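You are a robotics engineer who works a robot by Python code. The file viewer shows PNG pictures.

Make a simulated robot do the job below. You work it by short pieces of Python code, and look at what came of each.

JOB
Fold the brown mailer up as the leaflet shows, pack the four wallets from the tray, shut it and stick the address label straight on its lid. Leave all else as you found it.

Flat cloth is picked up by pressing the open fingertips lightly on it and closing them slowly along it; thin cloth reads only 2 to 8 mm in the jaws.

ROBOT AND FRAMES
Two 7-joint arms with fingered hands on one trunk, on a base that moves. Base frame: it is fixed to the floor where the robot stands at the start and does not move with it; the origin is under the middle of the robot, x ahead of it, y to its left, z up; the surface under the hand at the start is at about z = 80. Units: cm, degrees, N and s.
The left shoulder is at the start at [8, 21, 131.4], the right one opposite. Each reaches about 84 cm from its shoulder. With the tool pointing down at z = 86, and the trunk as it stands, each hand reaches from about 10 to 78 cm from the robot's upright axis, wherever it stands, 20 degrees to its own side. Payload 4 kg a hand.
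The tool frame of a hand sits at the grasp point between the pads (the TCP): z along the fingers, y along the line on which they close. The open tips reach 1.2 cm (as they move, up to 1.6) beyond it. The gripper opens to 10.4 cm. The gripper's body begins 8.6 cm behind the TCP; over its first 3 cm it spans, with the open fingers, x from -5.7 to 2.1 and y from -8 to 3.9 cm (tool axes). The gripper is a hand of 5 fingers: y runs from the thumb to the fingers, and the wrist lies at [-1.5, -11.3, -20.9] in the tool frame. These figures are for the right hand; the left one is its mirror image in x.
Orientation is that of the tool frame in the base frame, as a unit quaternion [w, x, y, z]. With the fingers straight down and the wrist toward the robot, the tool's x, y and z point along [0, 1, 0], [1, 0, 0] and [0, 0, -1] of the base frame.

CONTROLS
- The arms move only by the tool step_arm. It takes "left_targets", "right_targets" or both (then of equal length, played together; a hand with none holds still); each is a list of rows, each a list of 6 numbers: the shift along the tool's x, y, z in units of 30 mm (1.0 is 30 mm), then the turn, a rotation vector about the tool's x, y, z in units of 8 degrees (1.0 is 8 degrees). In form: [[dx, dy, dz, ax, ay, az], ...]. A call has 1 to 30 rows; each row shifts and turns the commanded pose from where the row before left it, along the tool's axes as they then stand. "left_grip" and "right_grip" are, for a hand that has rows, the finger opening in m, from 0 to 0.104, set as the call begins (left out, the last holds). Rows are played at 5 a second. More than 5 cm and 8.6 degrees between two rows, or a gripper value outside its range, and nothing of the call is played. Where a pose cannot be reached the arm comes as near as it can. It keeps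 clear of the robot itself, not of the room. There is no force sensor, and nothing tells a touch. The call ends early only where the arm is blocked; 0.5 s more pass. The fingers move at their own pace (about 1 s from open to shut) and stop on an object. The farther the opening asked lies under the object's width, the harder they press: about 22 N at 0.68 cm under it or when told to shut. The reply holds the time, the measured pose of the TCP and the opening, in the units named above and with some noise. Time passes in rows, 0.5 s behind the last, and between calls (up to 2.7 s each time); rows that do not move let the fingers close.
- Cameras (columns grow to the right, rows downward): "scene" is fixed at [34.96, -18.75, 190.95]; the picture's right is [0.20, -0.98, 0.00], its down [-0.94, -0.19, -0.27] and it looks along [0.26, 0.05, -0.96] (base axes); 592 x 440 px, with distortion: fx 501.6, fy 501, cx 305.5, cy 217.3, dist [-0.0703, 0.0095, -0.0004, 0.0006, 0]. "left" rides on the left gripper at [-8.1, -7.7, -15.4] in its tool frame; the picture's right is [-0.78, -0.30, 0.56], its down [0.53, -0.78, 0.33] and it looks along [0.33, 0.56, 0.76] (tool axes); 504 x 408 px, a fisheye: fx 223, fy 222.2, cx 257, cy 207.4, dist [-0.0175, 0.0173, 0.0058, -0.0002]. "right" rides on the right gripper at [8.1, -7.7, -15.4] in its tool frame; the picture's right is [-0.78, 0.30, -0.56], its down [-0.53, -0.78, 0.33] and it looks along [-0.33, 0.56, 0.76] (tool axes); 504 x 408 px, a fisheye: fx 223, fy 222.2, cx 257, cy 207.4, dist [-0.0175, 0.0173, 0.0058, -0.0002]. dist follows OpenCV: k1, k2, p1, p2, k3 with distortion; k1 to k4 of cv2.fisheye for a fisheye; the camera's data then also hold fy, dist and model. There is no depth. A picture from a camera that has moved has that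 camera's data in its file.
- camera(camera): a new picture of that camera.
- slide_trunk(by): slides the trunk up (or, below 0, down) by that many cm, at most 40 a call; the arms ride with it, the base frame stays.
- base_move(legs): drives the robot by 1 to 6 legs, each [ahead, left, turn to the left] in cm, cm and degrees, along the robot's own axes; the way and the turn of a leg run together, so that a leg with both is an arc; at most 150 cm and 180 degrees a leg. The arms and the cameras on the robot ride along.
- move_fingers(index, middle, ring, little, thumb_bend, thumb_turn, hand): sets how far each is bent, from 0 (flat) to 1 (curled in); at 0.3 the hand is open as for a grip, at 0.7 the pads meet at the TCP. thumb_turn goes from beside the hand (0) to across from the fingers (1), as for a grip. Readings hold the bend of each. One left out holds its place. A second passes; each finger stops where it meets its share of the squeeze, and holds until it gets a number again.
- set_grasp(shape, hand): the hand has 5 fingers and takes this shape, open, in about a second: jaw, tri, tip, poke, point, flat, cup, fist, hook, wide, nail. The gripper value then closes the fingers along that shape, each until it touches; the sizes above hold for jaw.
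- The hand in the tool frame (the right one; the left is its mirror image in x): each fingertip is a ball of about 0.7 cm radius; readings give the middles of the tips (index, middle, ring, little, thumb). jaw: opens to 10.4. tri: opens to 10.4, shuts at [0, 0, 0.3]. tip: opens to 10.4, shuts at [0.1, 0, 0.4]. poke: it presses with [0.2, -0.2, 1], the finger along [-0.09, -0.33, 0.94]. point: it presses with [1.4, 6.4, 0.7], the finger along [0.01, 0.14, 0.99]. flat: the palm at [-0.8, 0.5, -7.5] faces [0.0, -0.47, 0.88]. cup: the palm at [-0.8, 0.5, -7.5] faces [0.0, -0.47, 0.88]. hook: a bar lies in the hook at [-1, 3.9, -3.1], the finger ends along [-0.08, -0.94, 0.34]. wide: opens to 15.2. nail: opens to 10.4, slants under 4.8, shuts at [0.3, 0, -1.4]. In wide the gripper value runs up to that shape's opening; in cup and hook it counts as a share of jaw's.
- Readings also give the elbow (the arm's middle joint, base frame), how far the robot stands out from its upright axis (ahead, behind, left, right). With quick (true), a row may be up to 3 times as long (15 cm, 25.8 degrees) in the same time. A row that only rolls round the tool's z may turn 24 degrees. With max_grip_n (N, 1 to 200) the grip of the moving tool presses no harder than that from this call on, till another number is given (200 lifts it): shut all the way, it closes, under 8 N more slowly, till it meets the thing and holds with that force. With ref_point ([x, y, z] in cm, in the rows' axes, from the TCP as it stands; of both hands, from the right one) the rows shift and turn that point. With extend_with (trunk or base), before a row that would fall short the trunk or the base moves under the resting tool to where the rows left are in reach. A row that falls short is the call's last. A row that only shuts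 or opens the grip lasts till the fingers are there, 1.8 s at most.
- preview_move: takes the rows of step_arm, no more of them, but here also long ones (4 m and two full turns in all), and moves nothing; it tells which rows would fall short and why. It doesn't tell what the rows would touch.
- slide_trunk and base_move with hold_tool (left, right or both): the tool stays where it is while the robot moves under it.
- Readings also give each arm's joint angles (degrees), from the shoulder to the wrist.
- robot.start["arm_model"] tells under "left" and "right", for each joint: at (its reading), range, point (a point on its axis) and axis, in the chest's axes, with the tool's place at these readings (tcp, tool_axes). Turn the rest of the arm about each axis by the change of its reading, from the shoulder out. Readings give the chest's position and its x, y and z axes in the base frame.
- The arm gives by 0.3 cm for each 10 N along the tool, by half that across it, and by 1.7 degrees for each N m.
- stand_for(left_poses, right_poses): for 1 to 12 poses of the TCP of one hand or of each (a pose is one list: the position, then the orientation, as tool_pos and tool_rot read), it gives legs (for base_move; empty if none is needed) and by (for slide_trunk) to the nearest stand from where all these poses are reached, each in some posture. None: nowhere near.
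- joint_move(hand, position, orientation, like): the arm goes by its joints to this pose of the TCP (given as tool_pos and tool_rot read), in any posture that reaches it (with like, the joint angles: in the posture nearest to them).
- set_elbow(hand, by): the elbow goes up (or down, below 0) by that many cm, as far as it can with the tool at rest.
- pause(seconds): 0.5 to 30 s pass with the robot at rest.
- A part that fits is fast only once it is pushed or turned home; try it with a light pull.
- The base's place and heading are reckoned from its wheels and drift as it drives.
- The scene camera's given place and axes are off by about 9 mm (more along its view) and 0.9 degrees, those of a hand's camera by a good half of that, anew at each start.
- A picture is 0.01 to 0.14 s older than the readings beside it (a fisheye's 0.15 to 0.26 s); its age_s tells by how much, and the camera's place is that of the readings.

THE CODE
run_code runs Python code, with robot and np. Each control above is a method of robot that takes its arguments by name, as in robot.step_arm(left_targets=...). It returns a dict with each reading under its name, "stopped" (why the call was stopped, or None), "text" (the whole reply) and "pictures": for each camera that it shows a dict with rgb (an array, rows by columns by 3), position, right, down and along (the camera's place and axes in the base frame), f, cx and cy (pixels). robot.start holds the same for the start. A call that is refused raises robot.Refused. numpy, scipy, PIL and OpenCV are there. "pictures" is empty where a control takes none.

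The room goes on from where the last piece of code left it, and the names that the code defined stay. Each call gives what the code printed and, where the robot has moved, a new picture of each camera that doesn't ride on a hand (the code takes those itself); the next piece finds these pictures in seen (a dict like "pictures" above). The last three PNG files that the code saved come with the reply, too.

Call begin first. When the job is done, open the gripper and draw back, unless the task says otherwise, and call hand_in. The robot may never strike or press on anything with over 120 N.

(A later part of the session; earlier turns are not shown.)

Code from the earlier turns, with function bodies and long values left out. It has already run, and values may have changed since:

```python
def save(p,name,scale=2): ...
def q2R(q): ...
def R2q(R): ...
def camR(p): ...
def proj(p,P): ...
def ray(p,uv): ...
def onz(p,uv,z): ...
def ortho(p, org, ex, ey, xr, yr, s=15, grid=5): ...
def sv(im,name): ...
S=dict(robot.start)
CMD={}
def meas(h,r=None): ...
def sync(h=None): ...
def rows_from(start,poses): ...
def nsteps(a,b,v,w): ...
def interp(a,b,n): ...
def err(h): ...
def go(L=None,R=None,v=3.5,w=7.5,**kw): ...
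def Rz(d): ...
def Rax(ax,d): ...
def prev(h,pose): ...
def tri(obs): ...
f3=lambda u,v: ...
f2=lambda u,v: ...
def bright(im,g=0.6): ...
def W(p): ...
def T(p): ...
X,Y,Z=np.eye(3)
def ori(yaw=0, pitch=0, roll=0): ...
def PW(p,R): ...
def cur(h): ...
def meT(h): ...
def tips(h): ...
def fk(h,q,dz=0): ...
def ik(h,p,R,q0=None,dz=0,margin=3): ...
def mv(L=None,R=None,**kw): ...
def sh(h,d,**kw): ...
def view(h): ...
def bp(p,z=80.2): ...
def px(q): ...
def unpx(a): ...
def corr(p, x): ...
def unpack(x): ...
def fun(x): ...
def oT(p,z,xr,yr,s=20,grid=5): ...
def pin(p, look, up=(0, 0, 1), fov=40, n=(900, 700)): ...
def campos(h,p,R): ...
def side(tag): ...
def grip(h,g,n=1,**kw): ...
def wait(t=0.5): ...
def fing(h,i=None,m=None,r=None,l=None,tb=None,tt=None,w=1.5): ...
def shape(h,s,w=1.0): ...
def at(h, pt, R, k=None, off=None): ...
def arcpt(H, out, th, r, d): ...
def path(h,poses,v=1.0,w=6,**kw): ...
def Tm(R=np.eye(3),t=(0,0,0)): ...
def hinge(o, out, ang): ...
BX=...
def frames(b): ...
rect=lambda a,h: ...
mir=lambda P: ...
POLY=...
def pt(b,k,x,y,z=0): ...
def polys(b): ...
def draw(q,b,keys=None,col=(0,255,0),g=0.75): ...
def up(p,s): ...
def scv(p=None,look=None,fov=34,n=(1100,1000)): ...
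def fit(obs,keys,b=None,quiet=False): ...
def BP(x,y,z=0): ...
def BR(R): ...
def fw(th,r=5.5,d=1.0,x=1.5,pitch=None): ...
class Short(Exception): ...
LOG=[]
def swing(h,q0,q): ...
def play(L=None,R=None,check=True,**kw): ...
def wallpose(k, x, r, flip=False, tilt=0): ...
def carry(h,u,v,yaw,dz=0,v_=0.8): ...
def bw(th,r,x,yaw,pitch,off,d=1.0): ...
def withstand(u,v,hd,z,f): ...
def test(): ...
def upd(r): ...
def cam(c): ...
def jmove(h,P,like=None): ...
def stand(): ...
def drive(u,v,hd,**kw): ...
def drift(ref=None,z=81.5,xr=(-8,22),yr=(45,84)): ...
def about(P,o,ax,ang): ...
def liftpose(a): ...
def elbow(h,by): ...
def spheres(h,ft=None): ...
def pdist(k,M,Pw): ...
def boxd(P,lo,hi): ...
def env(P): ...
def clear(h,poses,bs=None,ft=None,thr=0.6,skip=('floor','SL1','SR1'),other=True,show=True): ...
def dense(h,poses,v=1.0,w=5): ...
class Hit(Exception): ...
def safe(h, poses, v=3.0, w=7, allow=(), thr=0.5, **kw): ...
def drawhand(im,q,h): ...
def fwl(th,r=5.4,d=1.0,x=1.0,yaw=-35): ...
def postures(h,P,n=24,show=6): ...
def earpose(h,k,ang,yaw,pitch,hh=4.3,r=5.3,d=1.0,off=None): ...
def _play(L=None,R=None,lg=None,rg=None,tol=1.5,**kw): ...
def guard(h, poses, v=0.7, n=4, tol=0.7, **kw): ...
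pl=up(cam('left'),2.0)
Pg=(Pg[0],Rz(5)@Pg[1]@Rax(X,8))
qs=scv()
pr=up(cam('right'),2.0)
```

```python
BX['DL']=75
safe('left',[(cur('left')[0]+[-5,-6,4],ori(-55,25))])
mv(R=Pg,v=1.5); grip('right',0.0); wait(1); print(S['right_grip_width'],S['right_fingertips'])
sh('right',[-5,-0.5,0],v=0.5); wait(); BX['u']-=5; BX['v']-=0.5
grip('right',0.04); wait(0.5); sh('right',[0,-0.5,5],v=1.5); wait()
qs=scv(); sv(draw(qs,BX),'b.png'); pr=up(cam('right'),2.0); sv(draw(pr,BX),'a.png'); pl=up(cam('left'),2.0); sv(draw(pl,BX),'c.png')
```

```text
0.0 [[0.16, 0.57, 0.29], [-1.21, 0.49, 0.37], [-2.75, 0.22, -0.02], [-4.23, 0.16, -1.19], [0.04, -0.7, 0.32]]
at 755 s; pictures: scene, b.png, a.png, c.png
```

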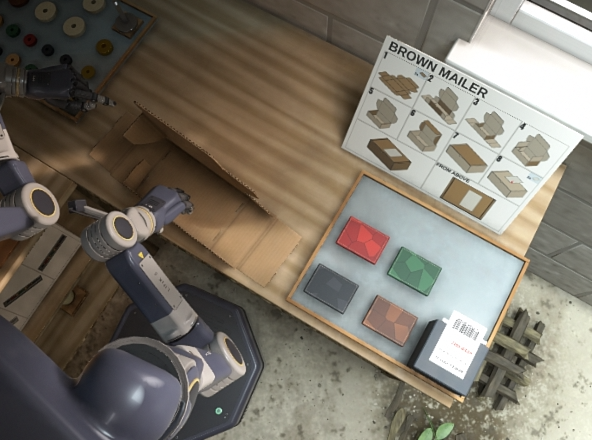

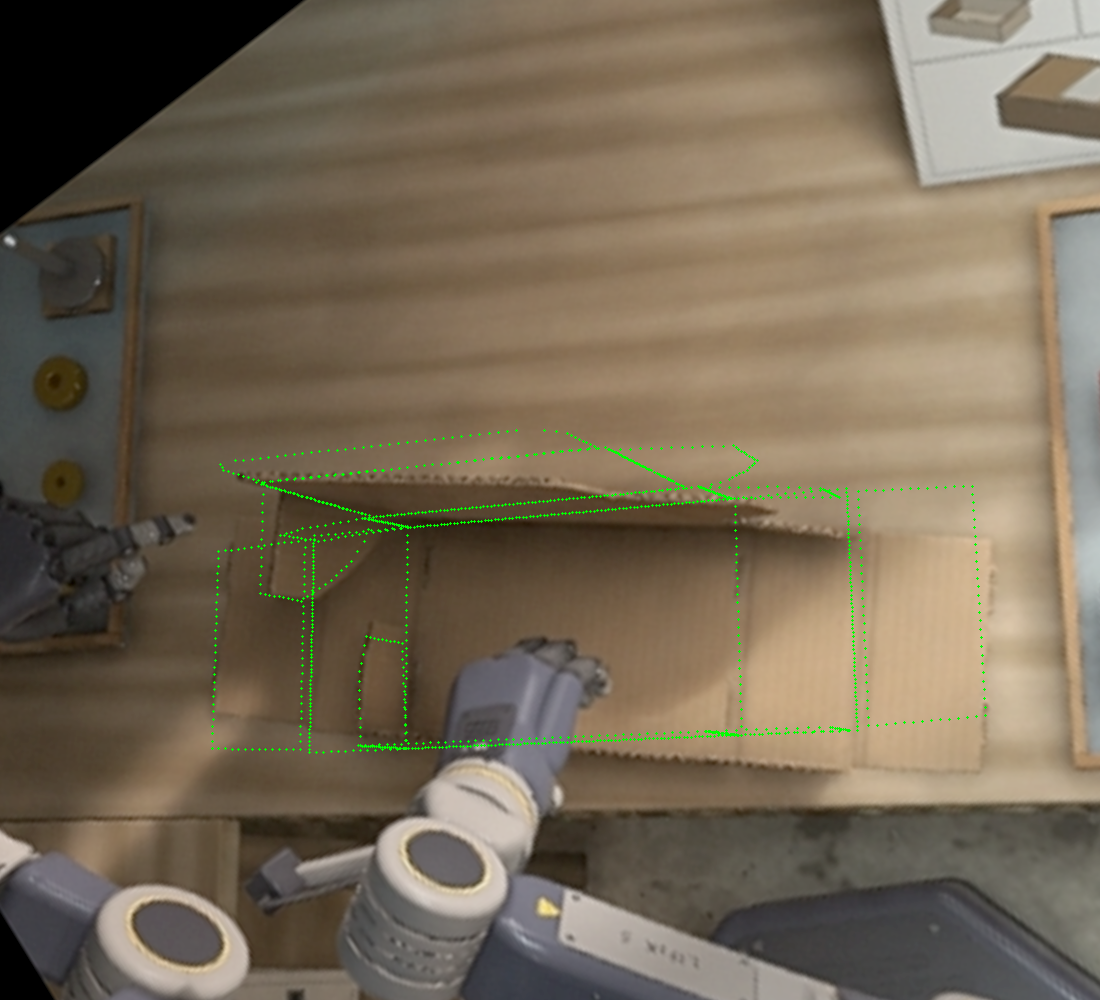

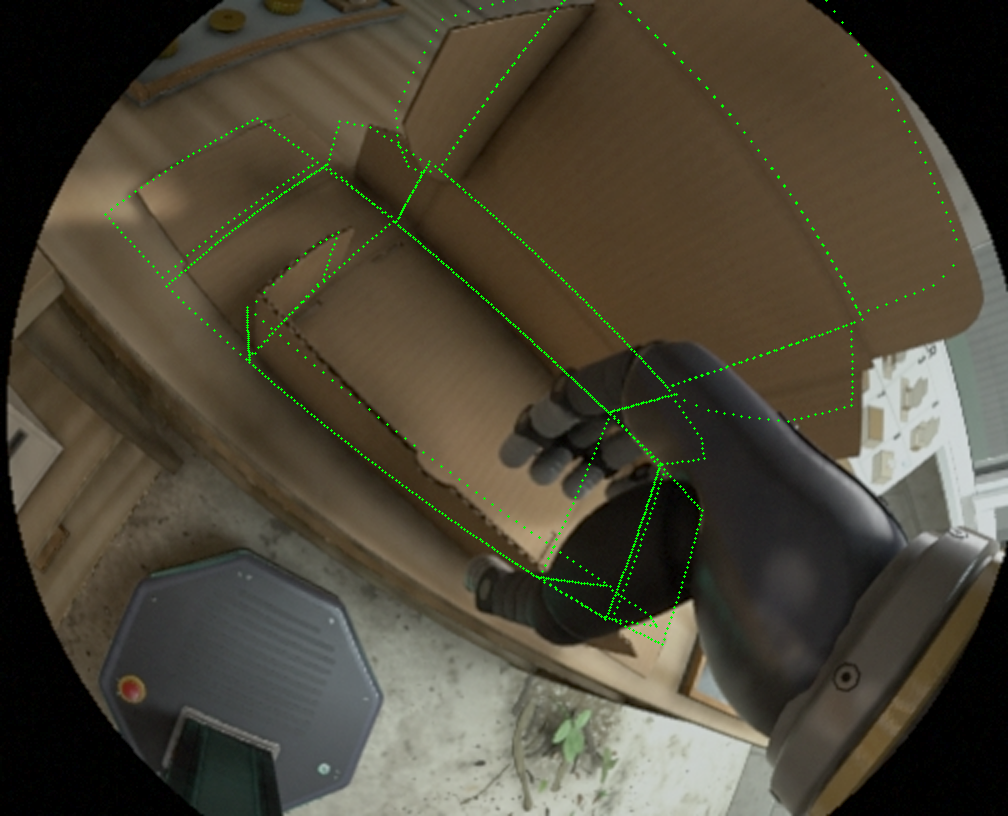

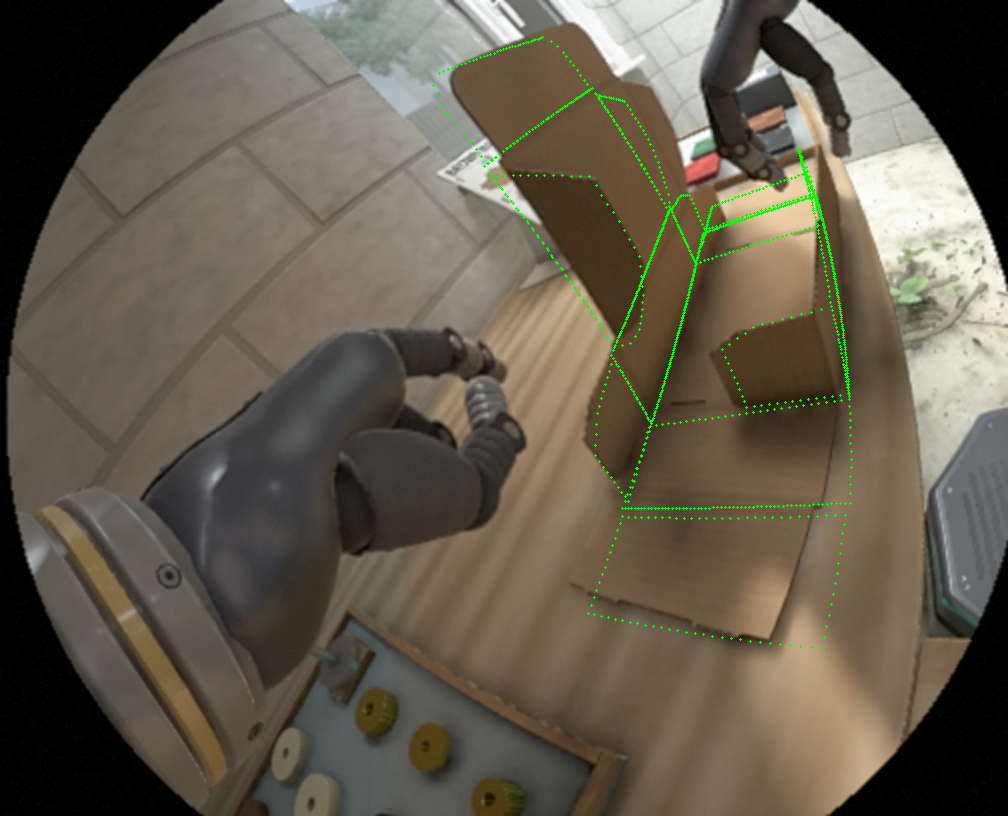

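```python
BX.update(yaw=-6)
fit([(qs,('SR2',7.15,7.15),(979,771)),(qs,('SR2',-7.15,7.15),(990,539)),(qs,('SL2',7.15,7.15),(236,519)),(qs,('SL2',-7.15,7.15),(215,713)),(qs,('lid',-10.8,14.95),(280,496)),(pl,('SL2',7.15,7.15),(570,581)),(pl,('SL2',-7.15,7.15),(770,640)),(pl,('lid',-10.8,14.95),(500,163)),(pl,('BL',0.25,7.2),(613,480)),(pl,('FL',-0.25,7.2),(737,408)),(pl,('FL',-5.6,7.2),(711,354)),(pr,('F',11.62,7.4),(259,293)),(pr,('lid',10.8,14.95),(876,356)),(pr,('DL',11.8,6.3),(450,29)),(pr,('BL',5.6,7.2),(368,126)),(pr,('SL2',-7.15,7.15),(137,192))],['u','v','yaw','F','B','lid','DL','BL','FL'])
safe('right',[(BP(4,-7,14),BR(ori(45,5)))]); grip('right',0.104); wait(1.5)
R0=BR(ori(90,0))
safe('right',[(BP(5,-2.5,11),R0),(BP(2,-0.5,4),R0)])
def holdback(h,y,roll,x,z=0.65):
    return (BP(x,y,z+0.02*roll),BR(Rax(X,-roll)@ori(90 if h=='right' else -90,0)))
for y,roll in [(0.5,0),(1.3,3),(1.9,6)]: clear('right',holdback('right',y,roll,2),dict(BX,B=83,lid=0),thr=1.0)
mv(R=(BP(2,1.0,2),R0),v=1); mv(R=(BP(2,1.2,0.9),R0),v=0.6); mv(R=holdback('right',1.9,6,2),v=0.3,w=1); wait()
print(err('right'),tips('right').round(1))
BX.update(B=83,lid=0); qs=scv(); sv(draw(qs,BX),'b.png'); pl=up(cam('left'),2.0); sv(draw(pl,BX),'c.png')
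```

```text
{'u': -35.18, 'v': 55.88, 'yaw': -5.74, 'F': 87.86, 'B': 102.79, 'lid': -8.8, 'DL': 73.68, 'BL': -0.66, 'FL': 83.5} [0.28 0.33 0.18 0.14 0.57 0.34 0.2  0.36 0.18 0.1  0.13 0.09 0.61 0.07
 0.09 0.24]
would hit right {('lid', np.str_('lit1')): (0.3, 17), ('tuck', np.str_('wrist')): (0.1, 17), ('lid', np.str_('wrist')): (0.1, 17), ('DR', np.str_('wrist')): (0.3, 17)}
Traceback (most recent call last):
  File "code91", line 6, in <module>
    safe('right',[(BP(5,-2.5,11),R0),(BP(2,-0.5,4),R0)])
    ~~~~^^^^^^^^^^^^^^^^^^^^^^^^^^^^^^^^^^^^^^^^^^^^^^^^
  File "code75", line 59, in safe
    if bad: print('would hit',h,bad); raise Hit()
                                      ^^^^^^^^^^^
Hit
at 764 s; pictures: scene
```

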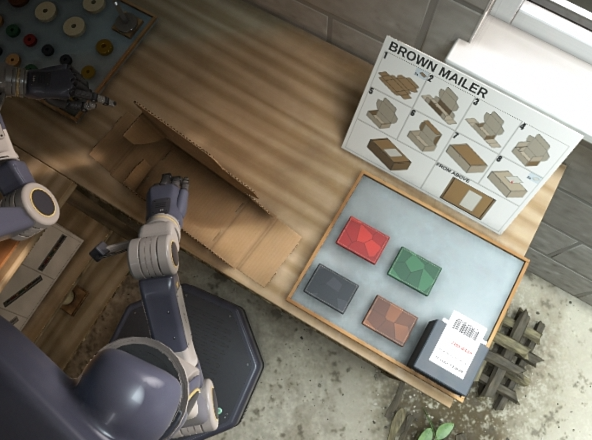

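```python
def holdback(h,y,roll,x,z=0.65):
    return (BP(x,y,z+0.02*max(roll,0)),BR(Rax(X,-roll)@ori(90 if h=='right' else -90,0)))
safe('right',[holdback('right',-2.5,-12,5,11),holdback('right',0.8,-16,2,4),holdback('right',1.7,-16,2,2)],thr=0.3)
mv(R=holdback('right',1.9,-16,2,0.7),v=0.6); mv(R=holdback('right',1.9,6,2),v=0.3,w=2); wait()
print(err('right'),tips('right').round(1))
BX.update(B=83,lid=0); qs=scv(); sv(draw(qs,BX),'b.png'); pl=up(cam('left'),2.0); sv(draw(pl,BX),'c.png')
```

```text
(array([-0.  , -0.31,  0.58]), array([ 1. , -1.1, -0.3])) [[-38.4  57.7  81.3]
 [-38.6  59.3  81. ]
 [-38.3  60.9  81.2]
 [-38.1  62.7  83.1]
 [-26.7  57.   81.2]]
at 775 s; pictures: scene, b.png, c.png
```

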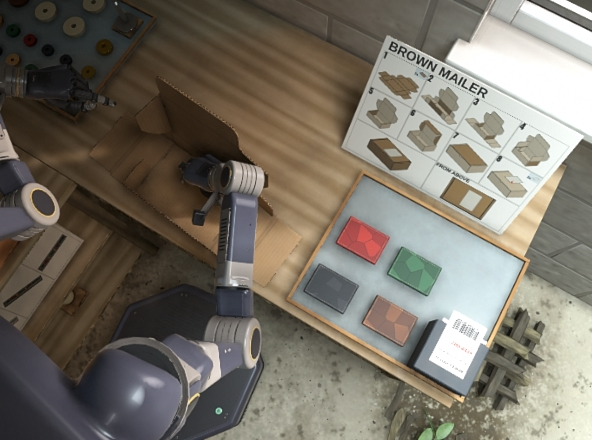

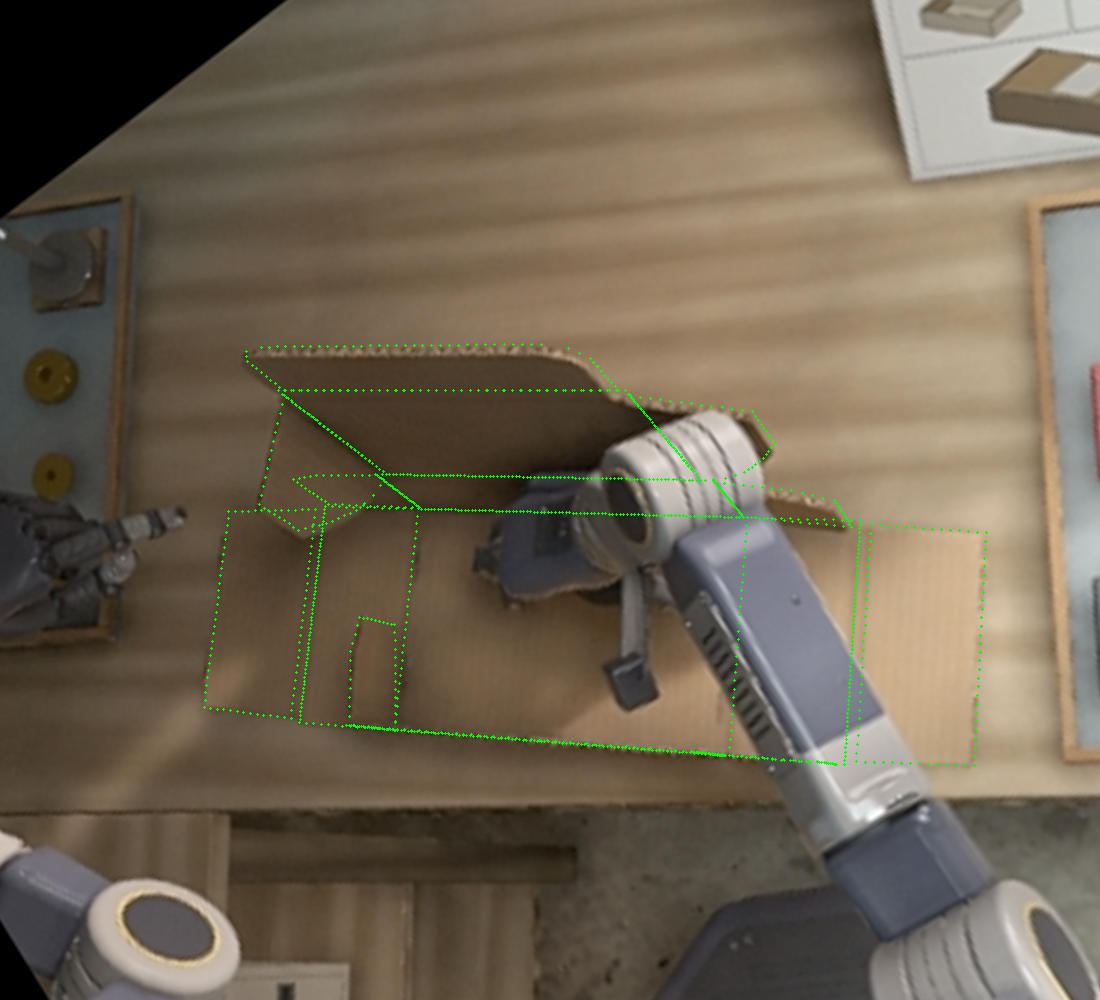

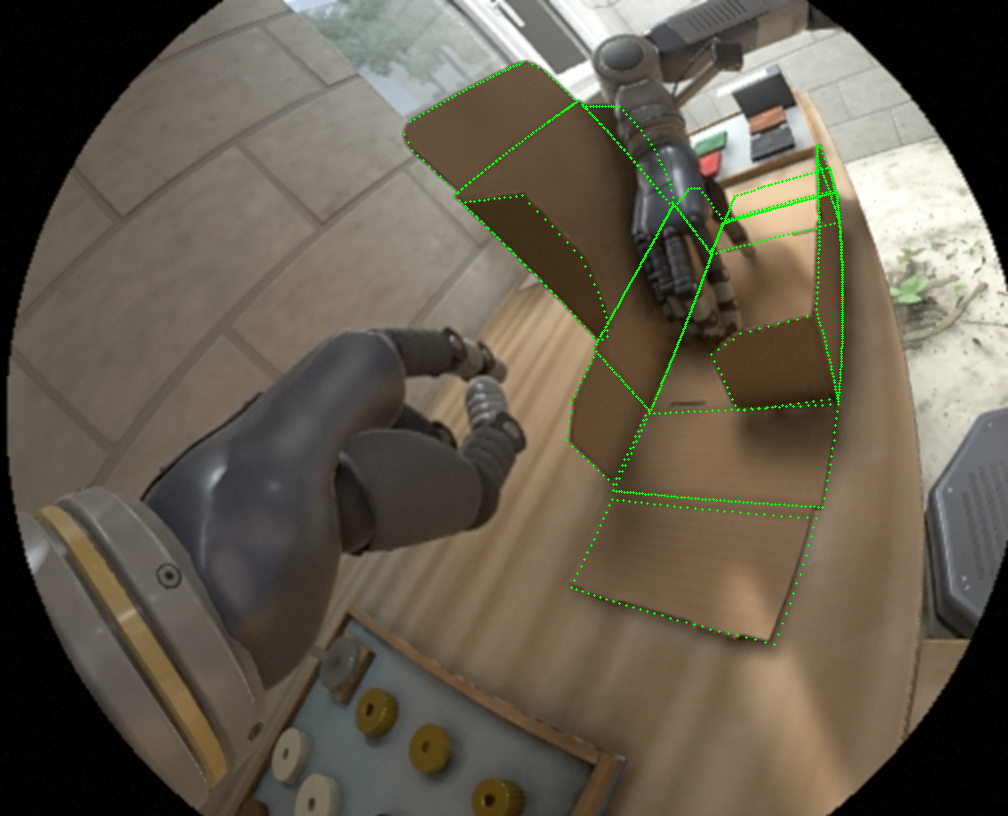

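```python
print(BX)
p=cam('scene')
sv(scv(p) if False else up(p,2)['rgb'] if isinstance(up(p,2),dict) else up(p,2),'a.png')
```

```text
{'u': -35.18, 'v': 55.88, 'z': 80.05, 'yaw': -5.74, 'tx': 0, 'ty': 0, 'F': 87.86, 'B': 83, 'lid': 0, 'tuck': 0, 'FL': 83.5, 'FR': 0, 'BL': -0.66, 'BR': 4.25, 'SL': 0, 'SR': 0, 'SL1': 0, 'SR1': 0, 'SL2': 0, 'SR2': 0, 'DL': 73.68, 'DR': 0}
at 777 s; pictures: a.png
```

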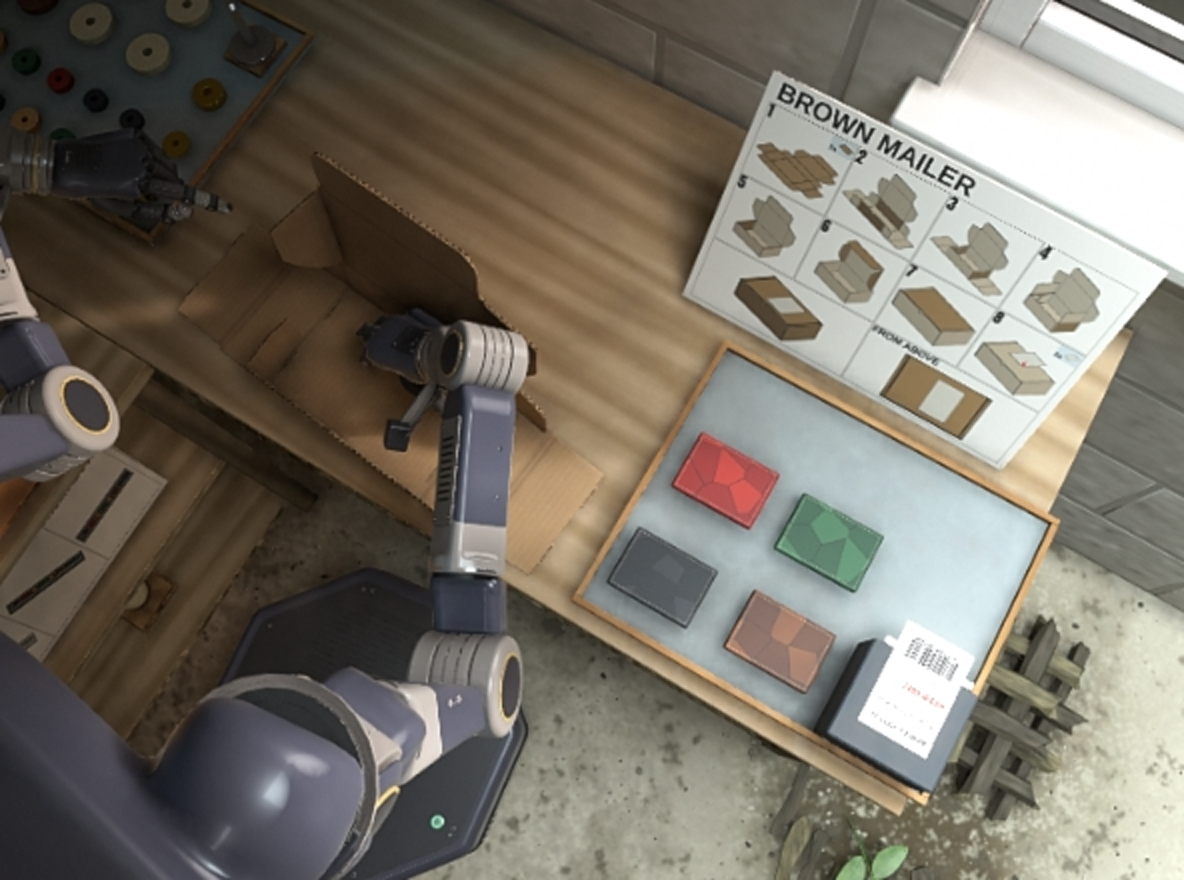

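```python
print(POLY)
pl=cam('left'); q=pin(pl,[-45,62,85],fov=70,n=(1000,800)); sv(draw(q,BX),'a.png')
q2=scv(); sv(draw(q2,BX),'b.png')
print(meT('left'),meT('right'))
```

```text
{'floor': [(-11.85, -7.7), (11.85, -7.7), (11.85, 7.7), (-11.85, 7.7)], 'F': [(-11.62, 0), (11.62, 0), (11.62, 7.4), (-11.62, 7.4)], 'B': [(-11.62, 0), (11.62, 0), (11.62, 7.4), (-11.62, 7.4)], 'lid': [(-10.8, 0), (10.8, 0), (10.8, 14.95), (-10.8, 14.95)], 'tuck': [(-10.4, 0), (10.4, 0), (10.3, 4.5), (9.6, 5.9), (8.3, 6.5), (-8.3, 6.5), (-9.6, 5.9), (-10.3, 4.5)], 'FL': [(-0.25, 0), (-7.1, 0), (-6.8, 4.8), (-5.6, 7.2), (-0.25, 7.2)], 'FR': [(0.25, 0), (7.1, 0), (6.8, 4.8), (5.6, 7.2), (0.25, 7.2)], 'BR': [(-0.25, 0), (-7.1, 0), (-6.8, 4.8), (-5.6, 7.2), (-0.25, 7.2)], 'BL': [(0.25, 0), (7.1, 0), (6.8, 4.8), (5.6, 7.2), (0.25, 7.2)], 'DR': [(0, 0), (-14.2, 0), (-11.8, 6.3), (-6.8, 6.3), (-4.2, 5.0), (-1.6, 3.2), (-0.4, 1.7)], 'DL': [(0, 0), (14.2, 0), (11.8, 6.3), (6.8, 6.3), (4.2, 5.0), (1.6, 3.2), (0.4, 1.7)], 'SL': [(-7.7, 0), (7.7, 0), (7.7, 7.4), (-7.7, 7.4)], 'SL1': [(-7.45, 0), (7.45, 0), (7.45, 0.72), (-7.45, 0.72)], 'SL2': [(-7.45, 0), (7.45, 0), (7.15, 7.15), (-7.15, 7.15)], 'SR': [(-7.7, 0), (7.7, 0), (7.7, 7.4), (-7.7, 7.4)], 'SR1': [(-7.45, 0), (7.45, 0), (7.45, 0.72), (-7.45, 0.72)], 'SR2': [(-7.45, 0), (7.45, 0), (7.15, 7.15), (-7.15, 7.15)]}
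(array([-61.82208589,  60.04030901,  92.31      ]), array([[-0.57309647,  0.74049784,  0.3510319 ],
       [ 0.81947338,  0.52039832,  0.24010201],
       [-0.00488139,  0.42526291, -0.9050567 ]])) (array([-32.71075417,  57.66760322,  81.4       ]), array([[-0.10250483, -0.99414542, -0.03417077],
       [-0.99016478,  0.10526214, -0.09216066],
       [ 0.09521799,  0.02438778, -0.99515766]]))
at 780 s; pictures: a.png, b.png
```

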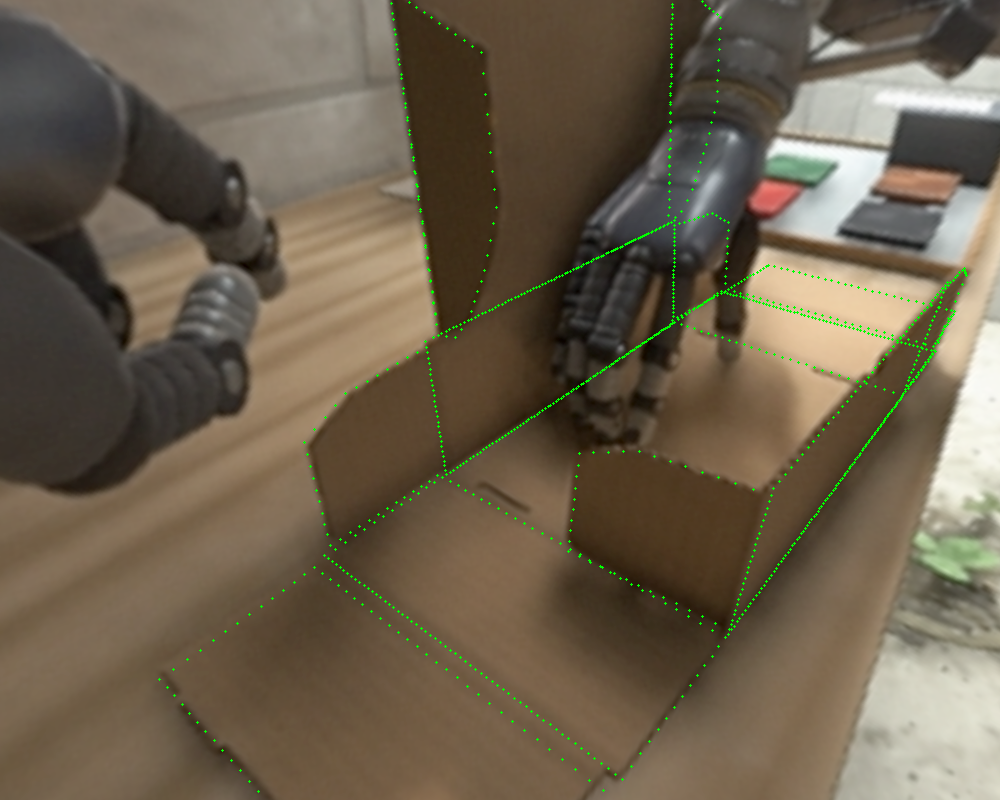

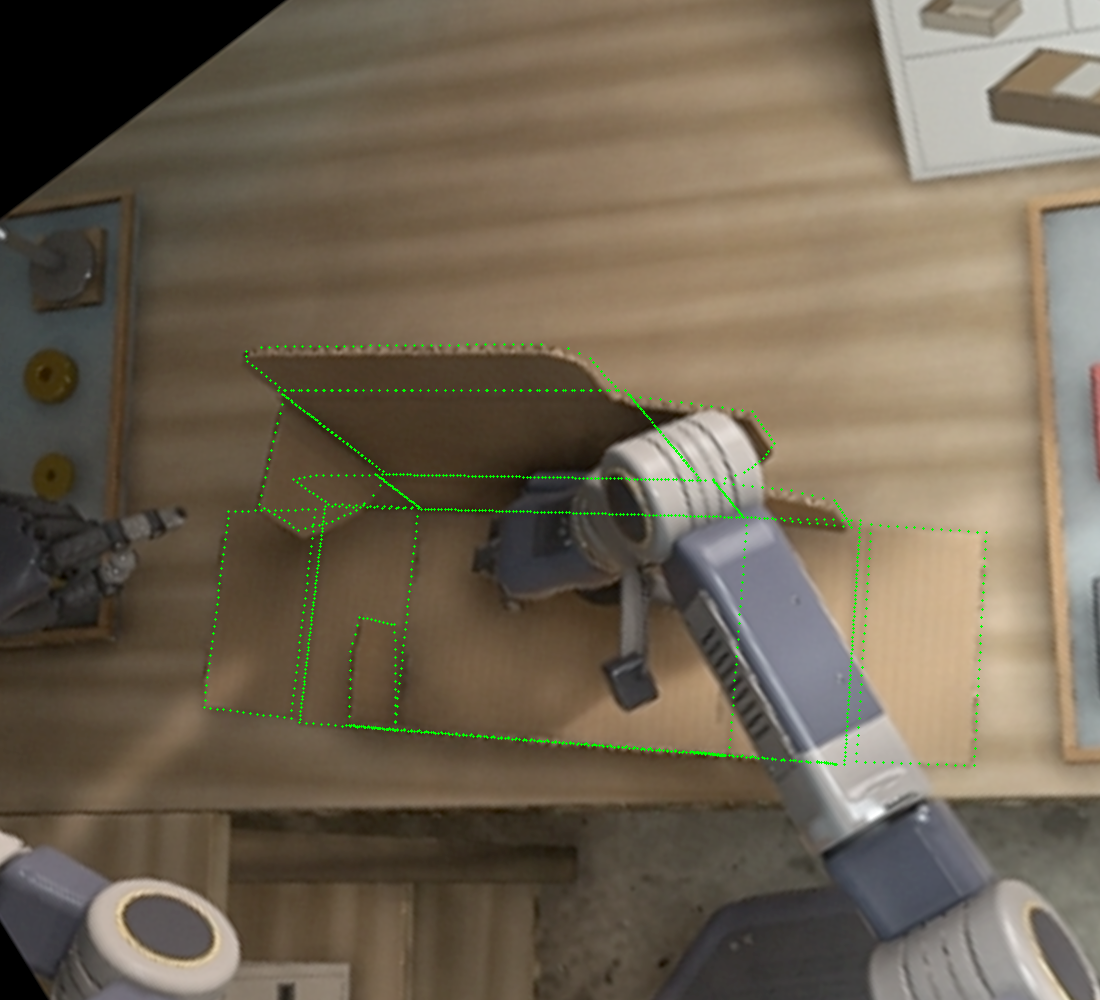

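```python
angs=list(range(0,117,8))+[116]
def PBL(a,d=1.0): return earpose('left','BL',a,np.interp(a,[0,40,115],[-62,-72,-74]),np.interp(a,[0,40,90,115],[8,15,28,30]),hh=np.interp(a,[0,60],[5.0,4.3]),r=5.4,d=d)
Ps=[PBL(a) for a in angs]
bs=[dict(BX,BL=a) for a in angs]
clear('left',Ps,bs,thr=0.8)
P0=PBL(0,2.0); Pu=(P0[0]+[0,0,7],P0[1]); 
print(P0[0],tips('left'))
clear('left',dense('left',[(Pu[0]+[-3,0,0],Pu[1]),Pu,P0]),thr=0.8)
```

```text
clear left BL/idx2 -0.2@0
[-57.25698412  66.78994032  84.01210431] [[-56.40902018  62.23070376  94.92428585]
 [-64.94274292  59.11910295  97.13109729]
 [-66.1234579   60.06479377  97.46543396]
 [-67.07343124  60.92865845  97.94490082]
 [-59.41722625  59.48724356  96.11240302]]
clear left BL/idx2 0.7@17
at 780 s; pictures: none, as the robot has not moved
```

```python
safe('left',[(Pu[0]+[-3,0,0],Pu[1]),Pu,P0],v=2.0)
ok=guard('left',Ps[:8],v=0.8)
print(ok,err('left'),err('right'))
BX['BL']=angs[7]
wait(0.5)
pl=cam('left'); q=pin(pl,[-45,62,85],fov=70,n=(1000,800)); sv(draw(q,BX),'a.png')
q2=scv(); sv(draw(q2,BX),'b.png')
```

```text
True (array([ 0.04, -0.23,  0.07]), array([-0.2, -0.1,  0.1])) (array([-0.08, -0.06,  0.6 ]), array([ 1. , -1.2, -0.5]))
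at 791 s; pictures: scene, a.png, b.png
```

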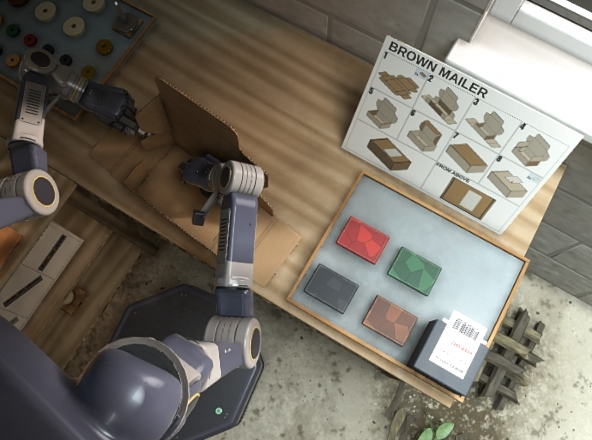

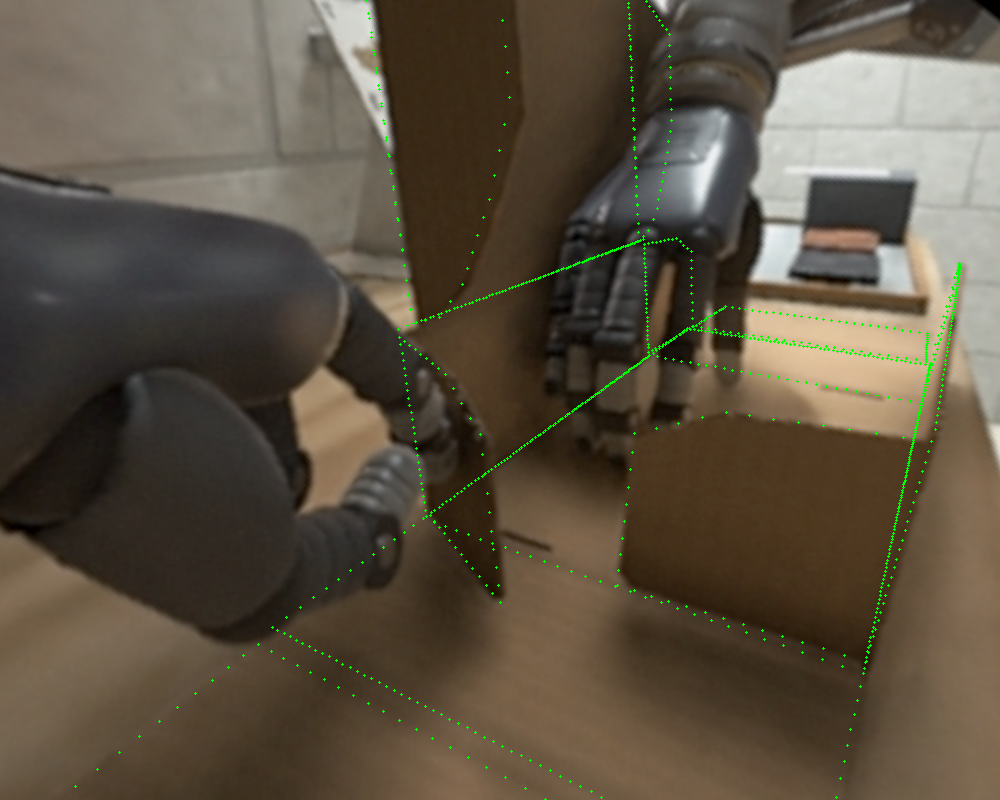

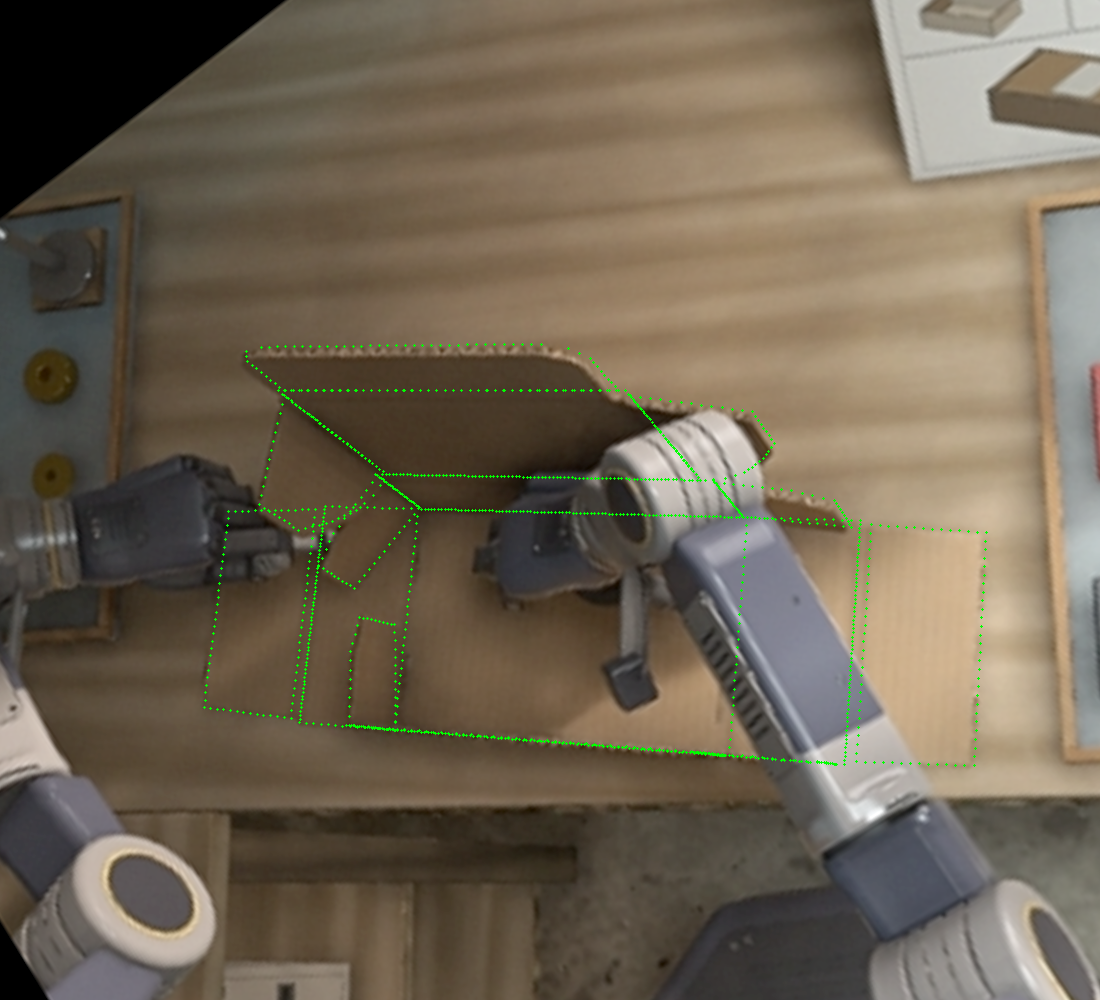

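```python
a2=[64,72,80,88,96,104,112,120]
clear('left',[PBL(a) for a in a2],[dict(BX,BL=a) for a in a2],thr=0.8)
ok=guard('left',[PBL(a) for a in a2],v=0.8)
print(ok,err('left'),err('right'))
BX['BL']=120
wait(2.5)
pl=cam('left'); q=pin(pl,[-45,62,85],fov=70,n=(1000,800)); sv(draw(q,BX),'a.png')
if ok:
    path('left',[PBL(a) for a in (108,96,84,74)],v=1.2)
    P=PBL(74,3.0); mv(L=P,v=1.5)
    BX['BL']=90
    wait(1)
    pl=cam('left'); q3=pin(pl,[-45,62,85],fov=70,n=(1000,800)); sv(draw(q3,BX),'c.png')
q2=scv(); sv(draw(q2,BX),'b.png')
```

```text
clear left BL/idx2 -0.1@0
True (array([-0.04, -0.29, -0.  ]), array([-0.1,  0.1,  0.4])) (array([-0.08, -0.09,  0.58]), array([ 1. , -1.2, -0.4]))
at 807 s; pictures: scene, a.png, c.png, b.png
```

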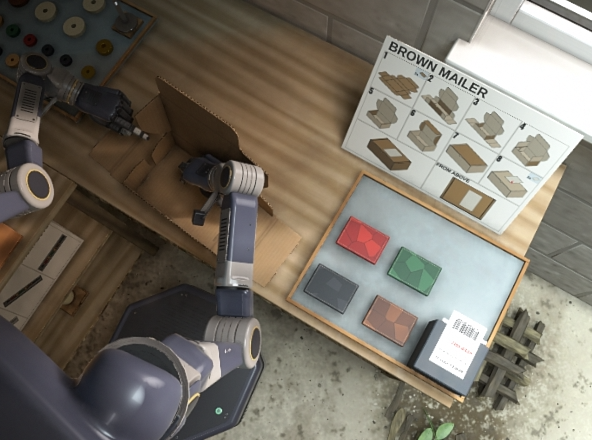

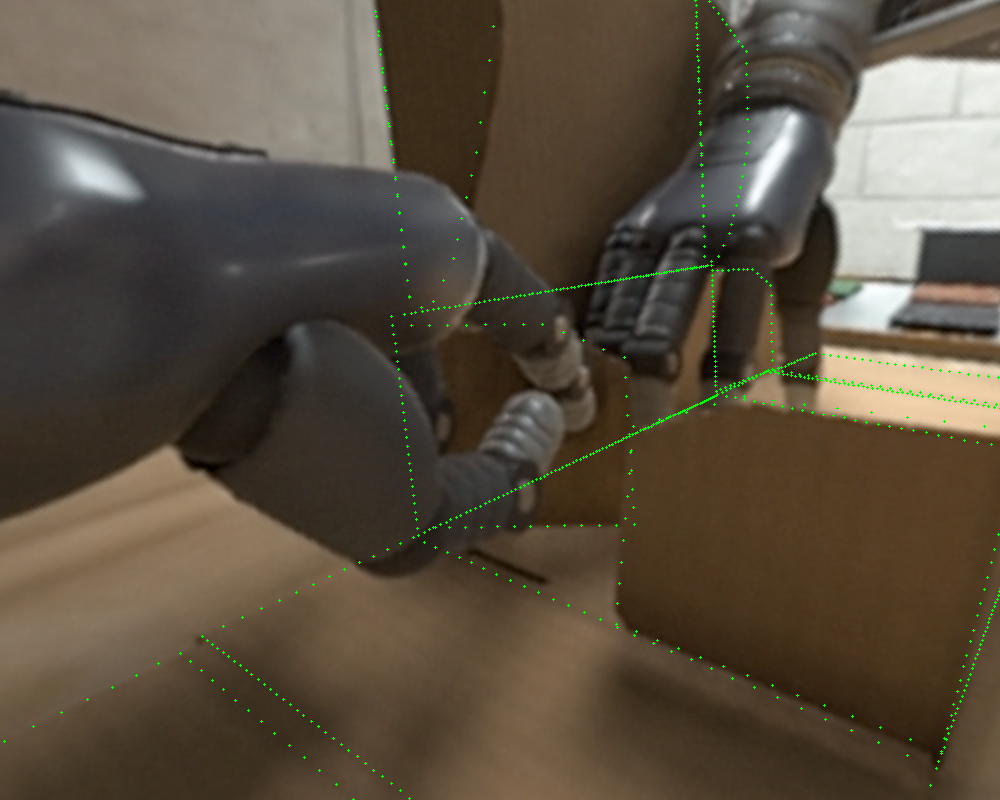

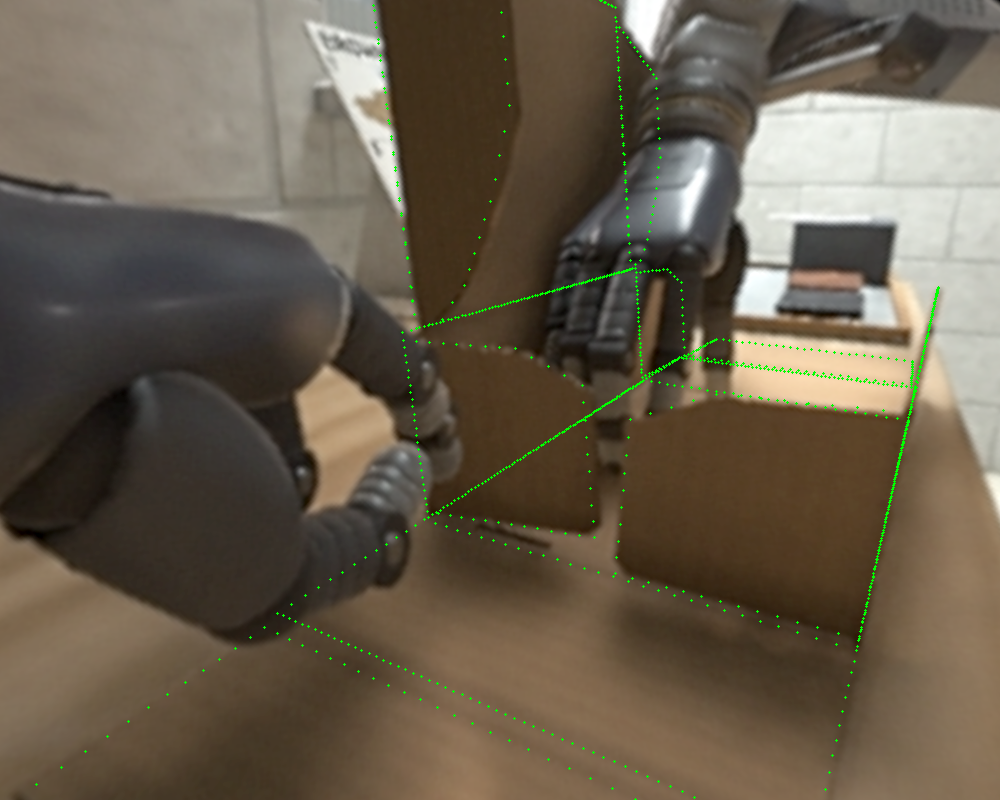

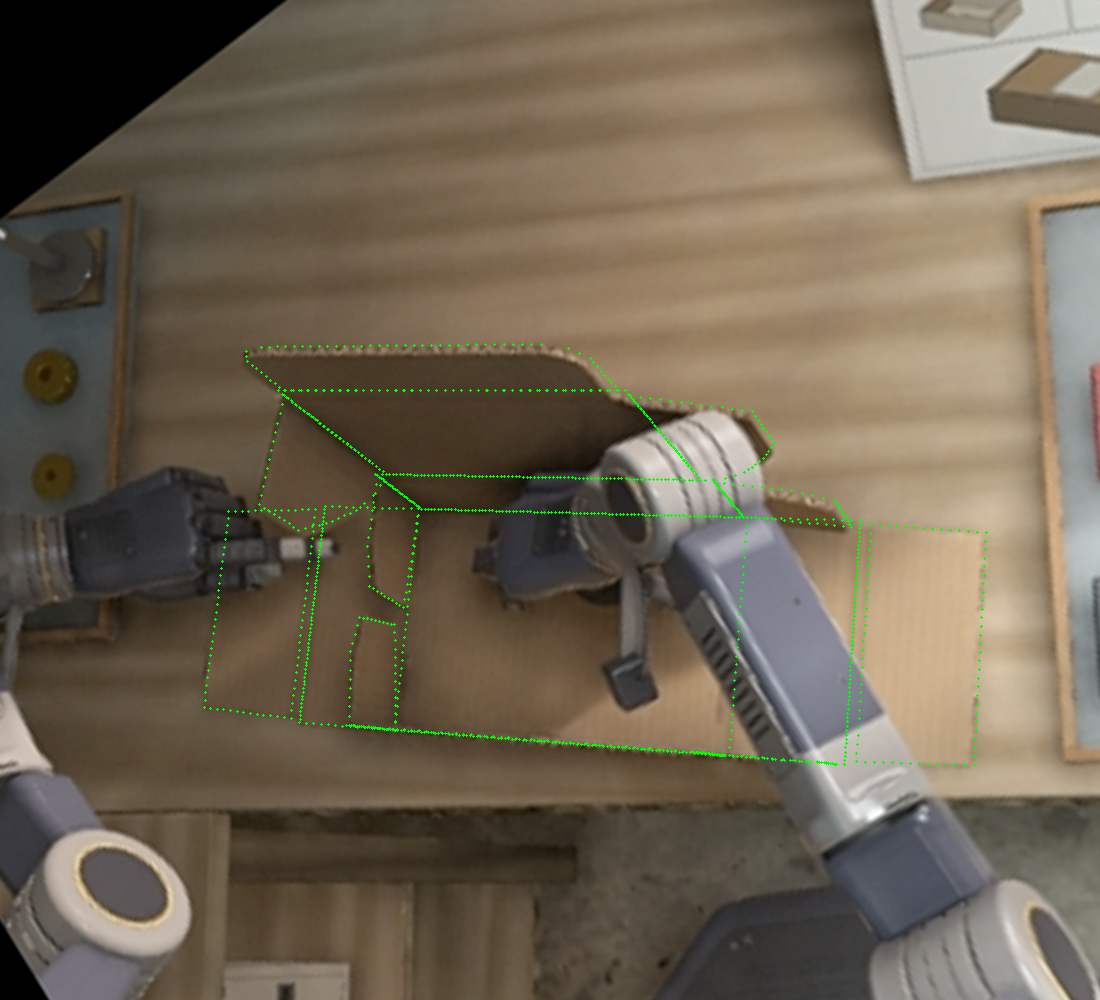

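```python
fit([(q3,('BL',0.25,7.2),(598,528))],['BL'])
p,R=cur('left')
safe('left',[(p+[-4,-3,1],R),(np.array([-62,50,97.]),ori(-50,10))],v=2.5)
shape('left','jaw',0); grip('left',0.104); wait(1.5)
print(np.array(S['left_fingertips']))
def holdL(x,y,yaw,roll=0,z=0.65): return (BP(x,y,z+0.02*abs(roll)),BR(Rax(X,-roll)@ori(yaw,0)))
for yaw in (-30,-45,-60,-75):
  for x in (-2,1):
    for y in (0,1.5):
        print(yaw,x,y,end=' '); clear('left',holdL(x,y,yaw),dict(BX,B=88),thr=1.2,other=False,skip=('floor','SL1','SR1'))
```

```text
{'BL': 94.78} [0.11]
[[-0.62  5.76  0.3 ]
 [ 1.12  6.01  0.53]
 [ 2.8   5.92  0.  ]
 [ 4.26  5.69 -1.95]
 [-0.03 -6.06  0.06]]
-30 -2 0 clear left B/lit1 0.8@0; B/lit2 0.0@0; B/ring1 0.5@0; B/ring2 0.5@0; table/idx2 -0.1@0; table/mid2 -0.4@0; table/ring2 0.2@0; table/thumb2 0.0@0
-30 -2 1.5 clear left B/idx1 1.0@0; B/idx2 0.8@0; B/lit1 -0.7@0; B/lit2 -0.9@0; B/mid1 -0.2@0; B/mid2 -0.3@0; B/ring1 -1.0@0; B/ring2 -0.9@0; lid/lit1 0.2@0; lid/lit2 0.6@0; lid/ring1 0.6@0; table/idx2 -0.1@0; table/mid2 -0.4@0; table/ring2 0.2@0; table/thumb2 0.0@0
-30 1 0 clear left B/lit1 0.8@0; B/lit2 0.0@0; B/ring1 0.5@0; B/ring2 0.5@0; table/idx2 -0.1@0; table/mid2 -0.4@0; table/ring2 0.2@0; table/thumb2 0.0@0
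-30 1 1.5 clear left B/idx1 1.0@0; B/idx2 0.8@0; B/lit1 -0.7@0; B/lit2 -0.9@0; B/mid1 -0.2@0; B/mid2 -0.3@0; B/ring1 -1.0@0; B/ring2 -0.9@0; lid/lit1 0.2@0; lid/lit2 0.6@0; lid/ring1 0.6@0; table/idx2 -0.1@0; table/mid2 -0.4@0; table/ring2 0.2@0; table/thumb2 0.0@0
-45 -2 0 clear left B/lit1 0.5@0; B/lit2 0.0@0; B/ring1 0.8@0; B/ring2 0.8@0; lid/lit1 1.1@0; table/idx2 -0.1@0; table/mid2 -0.4@0; table/ring2 0.2@0; table/thumb2 0.0@0
-45 -2 1.5 clear left B/lit1 -1.0@0; B/lit2 -0.9@0; B/mid1 0.5@0; B/mid2 0.4@0; B/palm 1.1@0; B/ring1 -0.7@0; B/ring2 -0.7@0; lid/lit1 -0.2@0; lid/lit2 0.6@0; lid/palm 0.8@0; lid/ring1 0.7@0; table/idx2 -0.1@0; table/mid2 -0.4@0; table/ring2 0.2@0; table/thumb2 0.0@0
-45 1 0 clear left B/lit1 0.5@0; B/lit2 0.0@0; B/ring1 0.8@0; B/ring2 0.8@0; lid/lit1 1.1@0; table/idx2 -0.1@0; table/mid2 -0.4@0; table/ring2 0.2@0; table/thumb2 0.0@0
-45 1 1.5 clear left B/lit1 -1.0@0; B/lit2 -0.9@0; B/mid1 0.5@0; B/mid2 0.4@0; B/palm 1.1@0; B/ring1 -0.7@0; B/ring2 -0.7@0; lid/lit1 -0.2@0; lid/lit2 0.6@0; lid/palm 0.8@0; lid/ring1 0.7@0; table/idx2 -0.1@0; table/mid2 -0.4@0; table/ring2 0.2@0; table/thumb2 0.0@0
-60 -2 0 clear left B/lit1 0.7@0; B/lit2 0.5@0; lid/lit1 1.2@0; table/idx2 -0.1@0; table/mid2 -0.4@0; table/ring2 0.2@0; table/thumb2 0.0@0
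-60 -2 1.5 clear left B/lit1 -0.8@0; B/lit2 -0.8@0; B/palm 0.9@0; B/ring1 0.0@0; B/ring2 0.1@0; DL/wrist 0.5@0; lid/lit1 -0.2@0; lid/lit2 0.6@0; lid/palm 0.6@0; lid/ring1 1.1@0; table/idx2 -0.1@0; table/mid2 -0.4@0; table/ring2 0.2@0; table/thumb2 0.0@0
-60 1 0 clear left B/lit1 0.7@0; B/lit2 0.5@0; lid/lit1 1.2@0; table/idx2 -0.1@0; table/mid2 -0.4@0; table/ring2 0.2@0; table/thumb2 0.0@0
-60 1 1.5 clear left B/lit1 -0.8@0; B/lit2 -0.8@0; B/palm 0.9@0; B/ring1 0.0@0; B/ring2 0.1@0; lid/lit1 -0.2@0; lid/lit2 0.6@0; lid/palm 0.6@0; lid/ring1 1.1@0; table/idx2 -0.1@0; table/mid2 -0.4@0; table/ring2 0.2@0; table/thumb2 0.0@0
-75 -2 0 clear left DL/wrist -0.6@0; table/idx2 -0.1@0; table/mid2 -0.4@0; table/ring2 0.2@0; table/thumb2 0.0@0
-75 -2 1.5 clear left B/lit1 -0.1@0; B/lit2 -0.0@0; B/palm 1.0@0; B/ring1 1.2@0; DL/wrist -2.0@0; lid/lit1 0.1@0; lid/lit2 0.9@0; lid/palm 0.7@0; table/idx2 -0.1@0; table/mid2 -0.4@0; table/ring2 0.2@0; table/thumb2 0.0@0
-75 1 0 clear left DL/wrist 0.5@0; table/idx2 -0.1@0; table/mid2 -0.4@0; table/ring2 0.2@0; table/thumb2 0.0@0
-75 1 1.5 clear left B/lit1 -0.1@0; B/lit2 -0.0@0; B/palm 1.0@0; B/ring1 1.2@0; DL/wrist -0.6@0; lid/lit1 0.1@0; lid/lit2 0.9@0; lid/palm 0.7@0; table/idx2 -0.1@0; table/mid2 -0.4@0; table/ring2 0.2@0; table/thumb2 0.0@0
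at 814 s; pictures: scene
```

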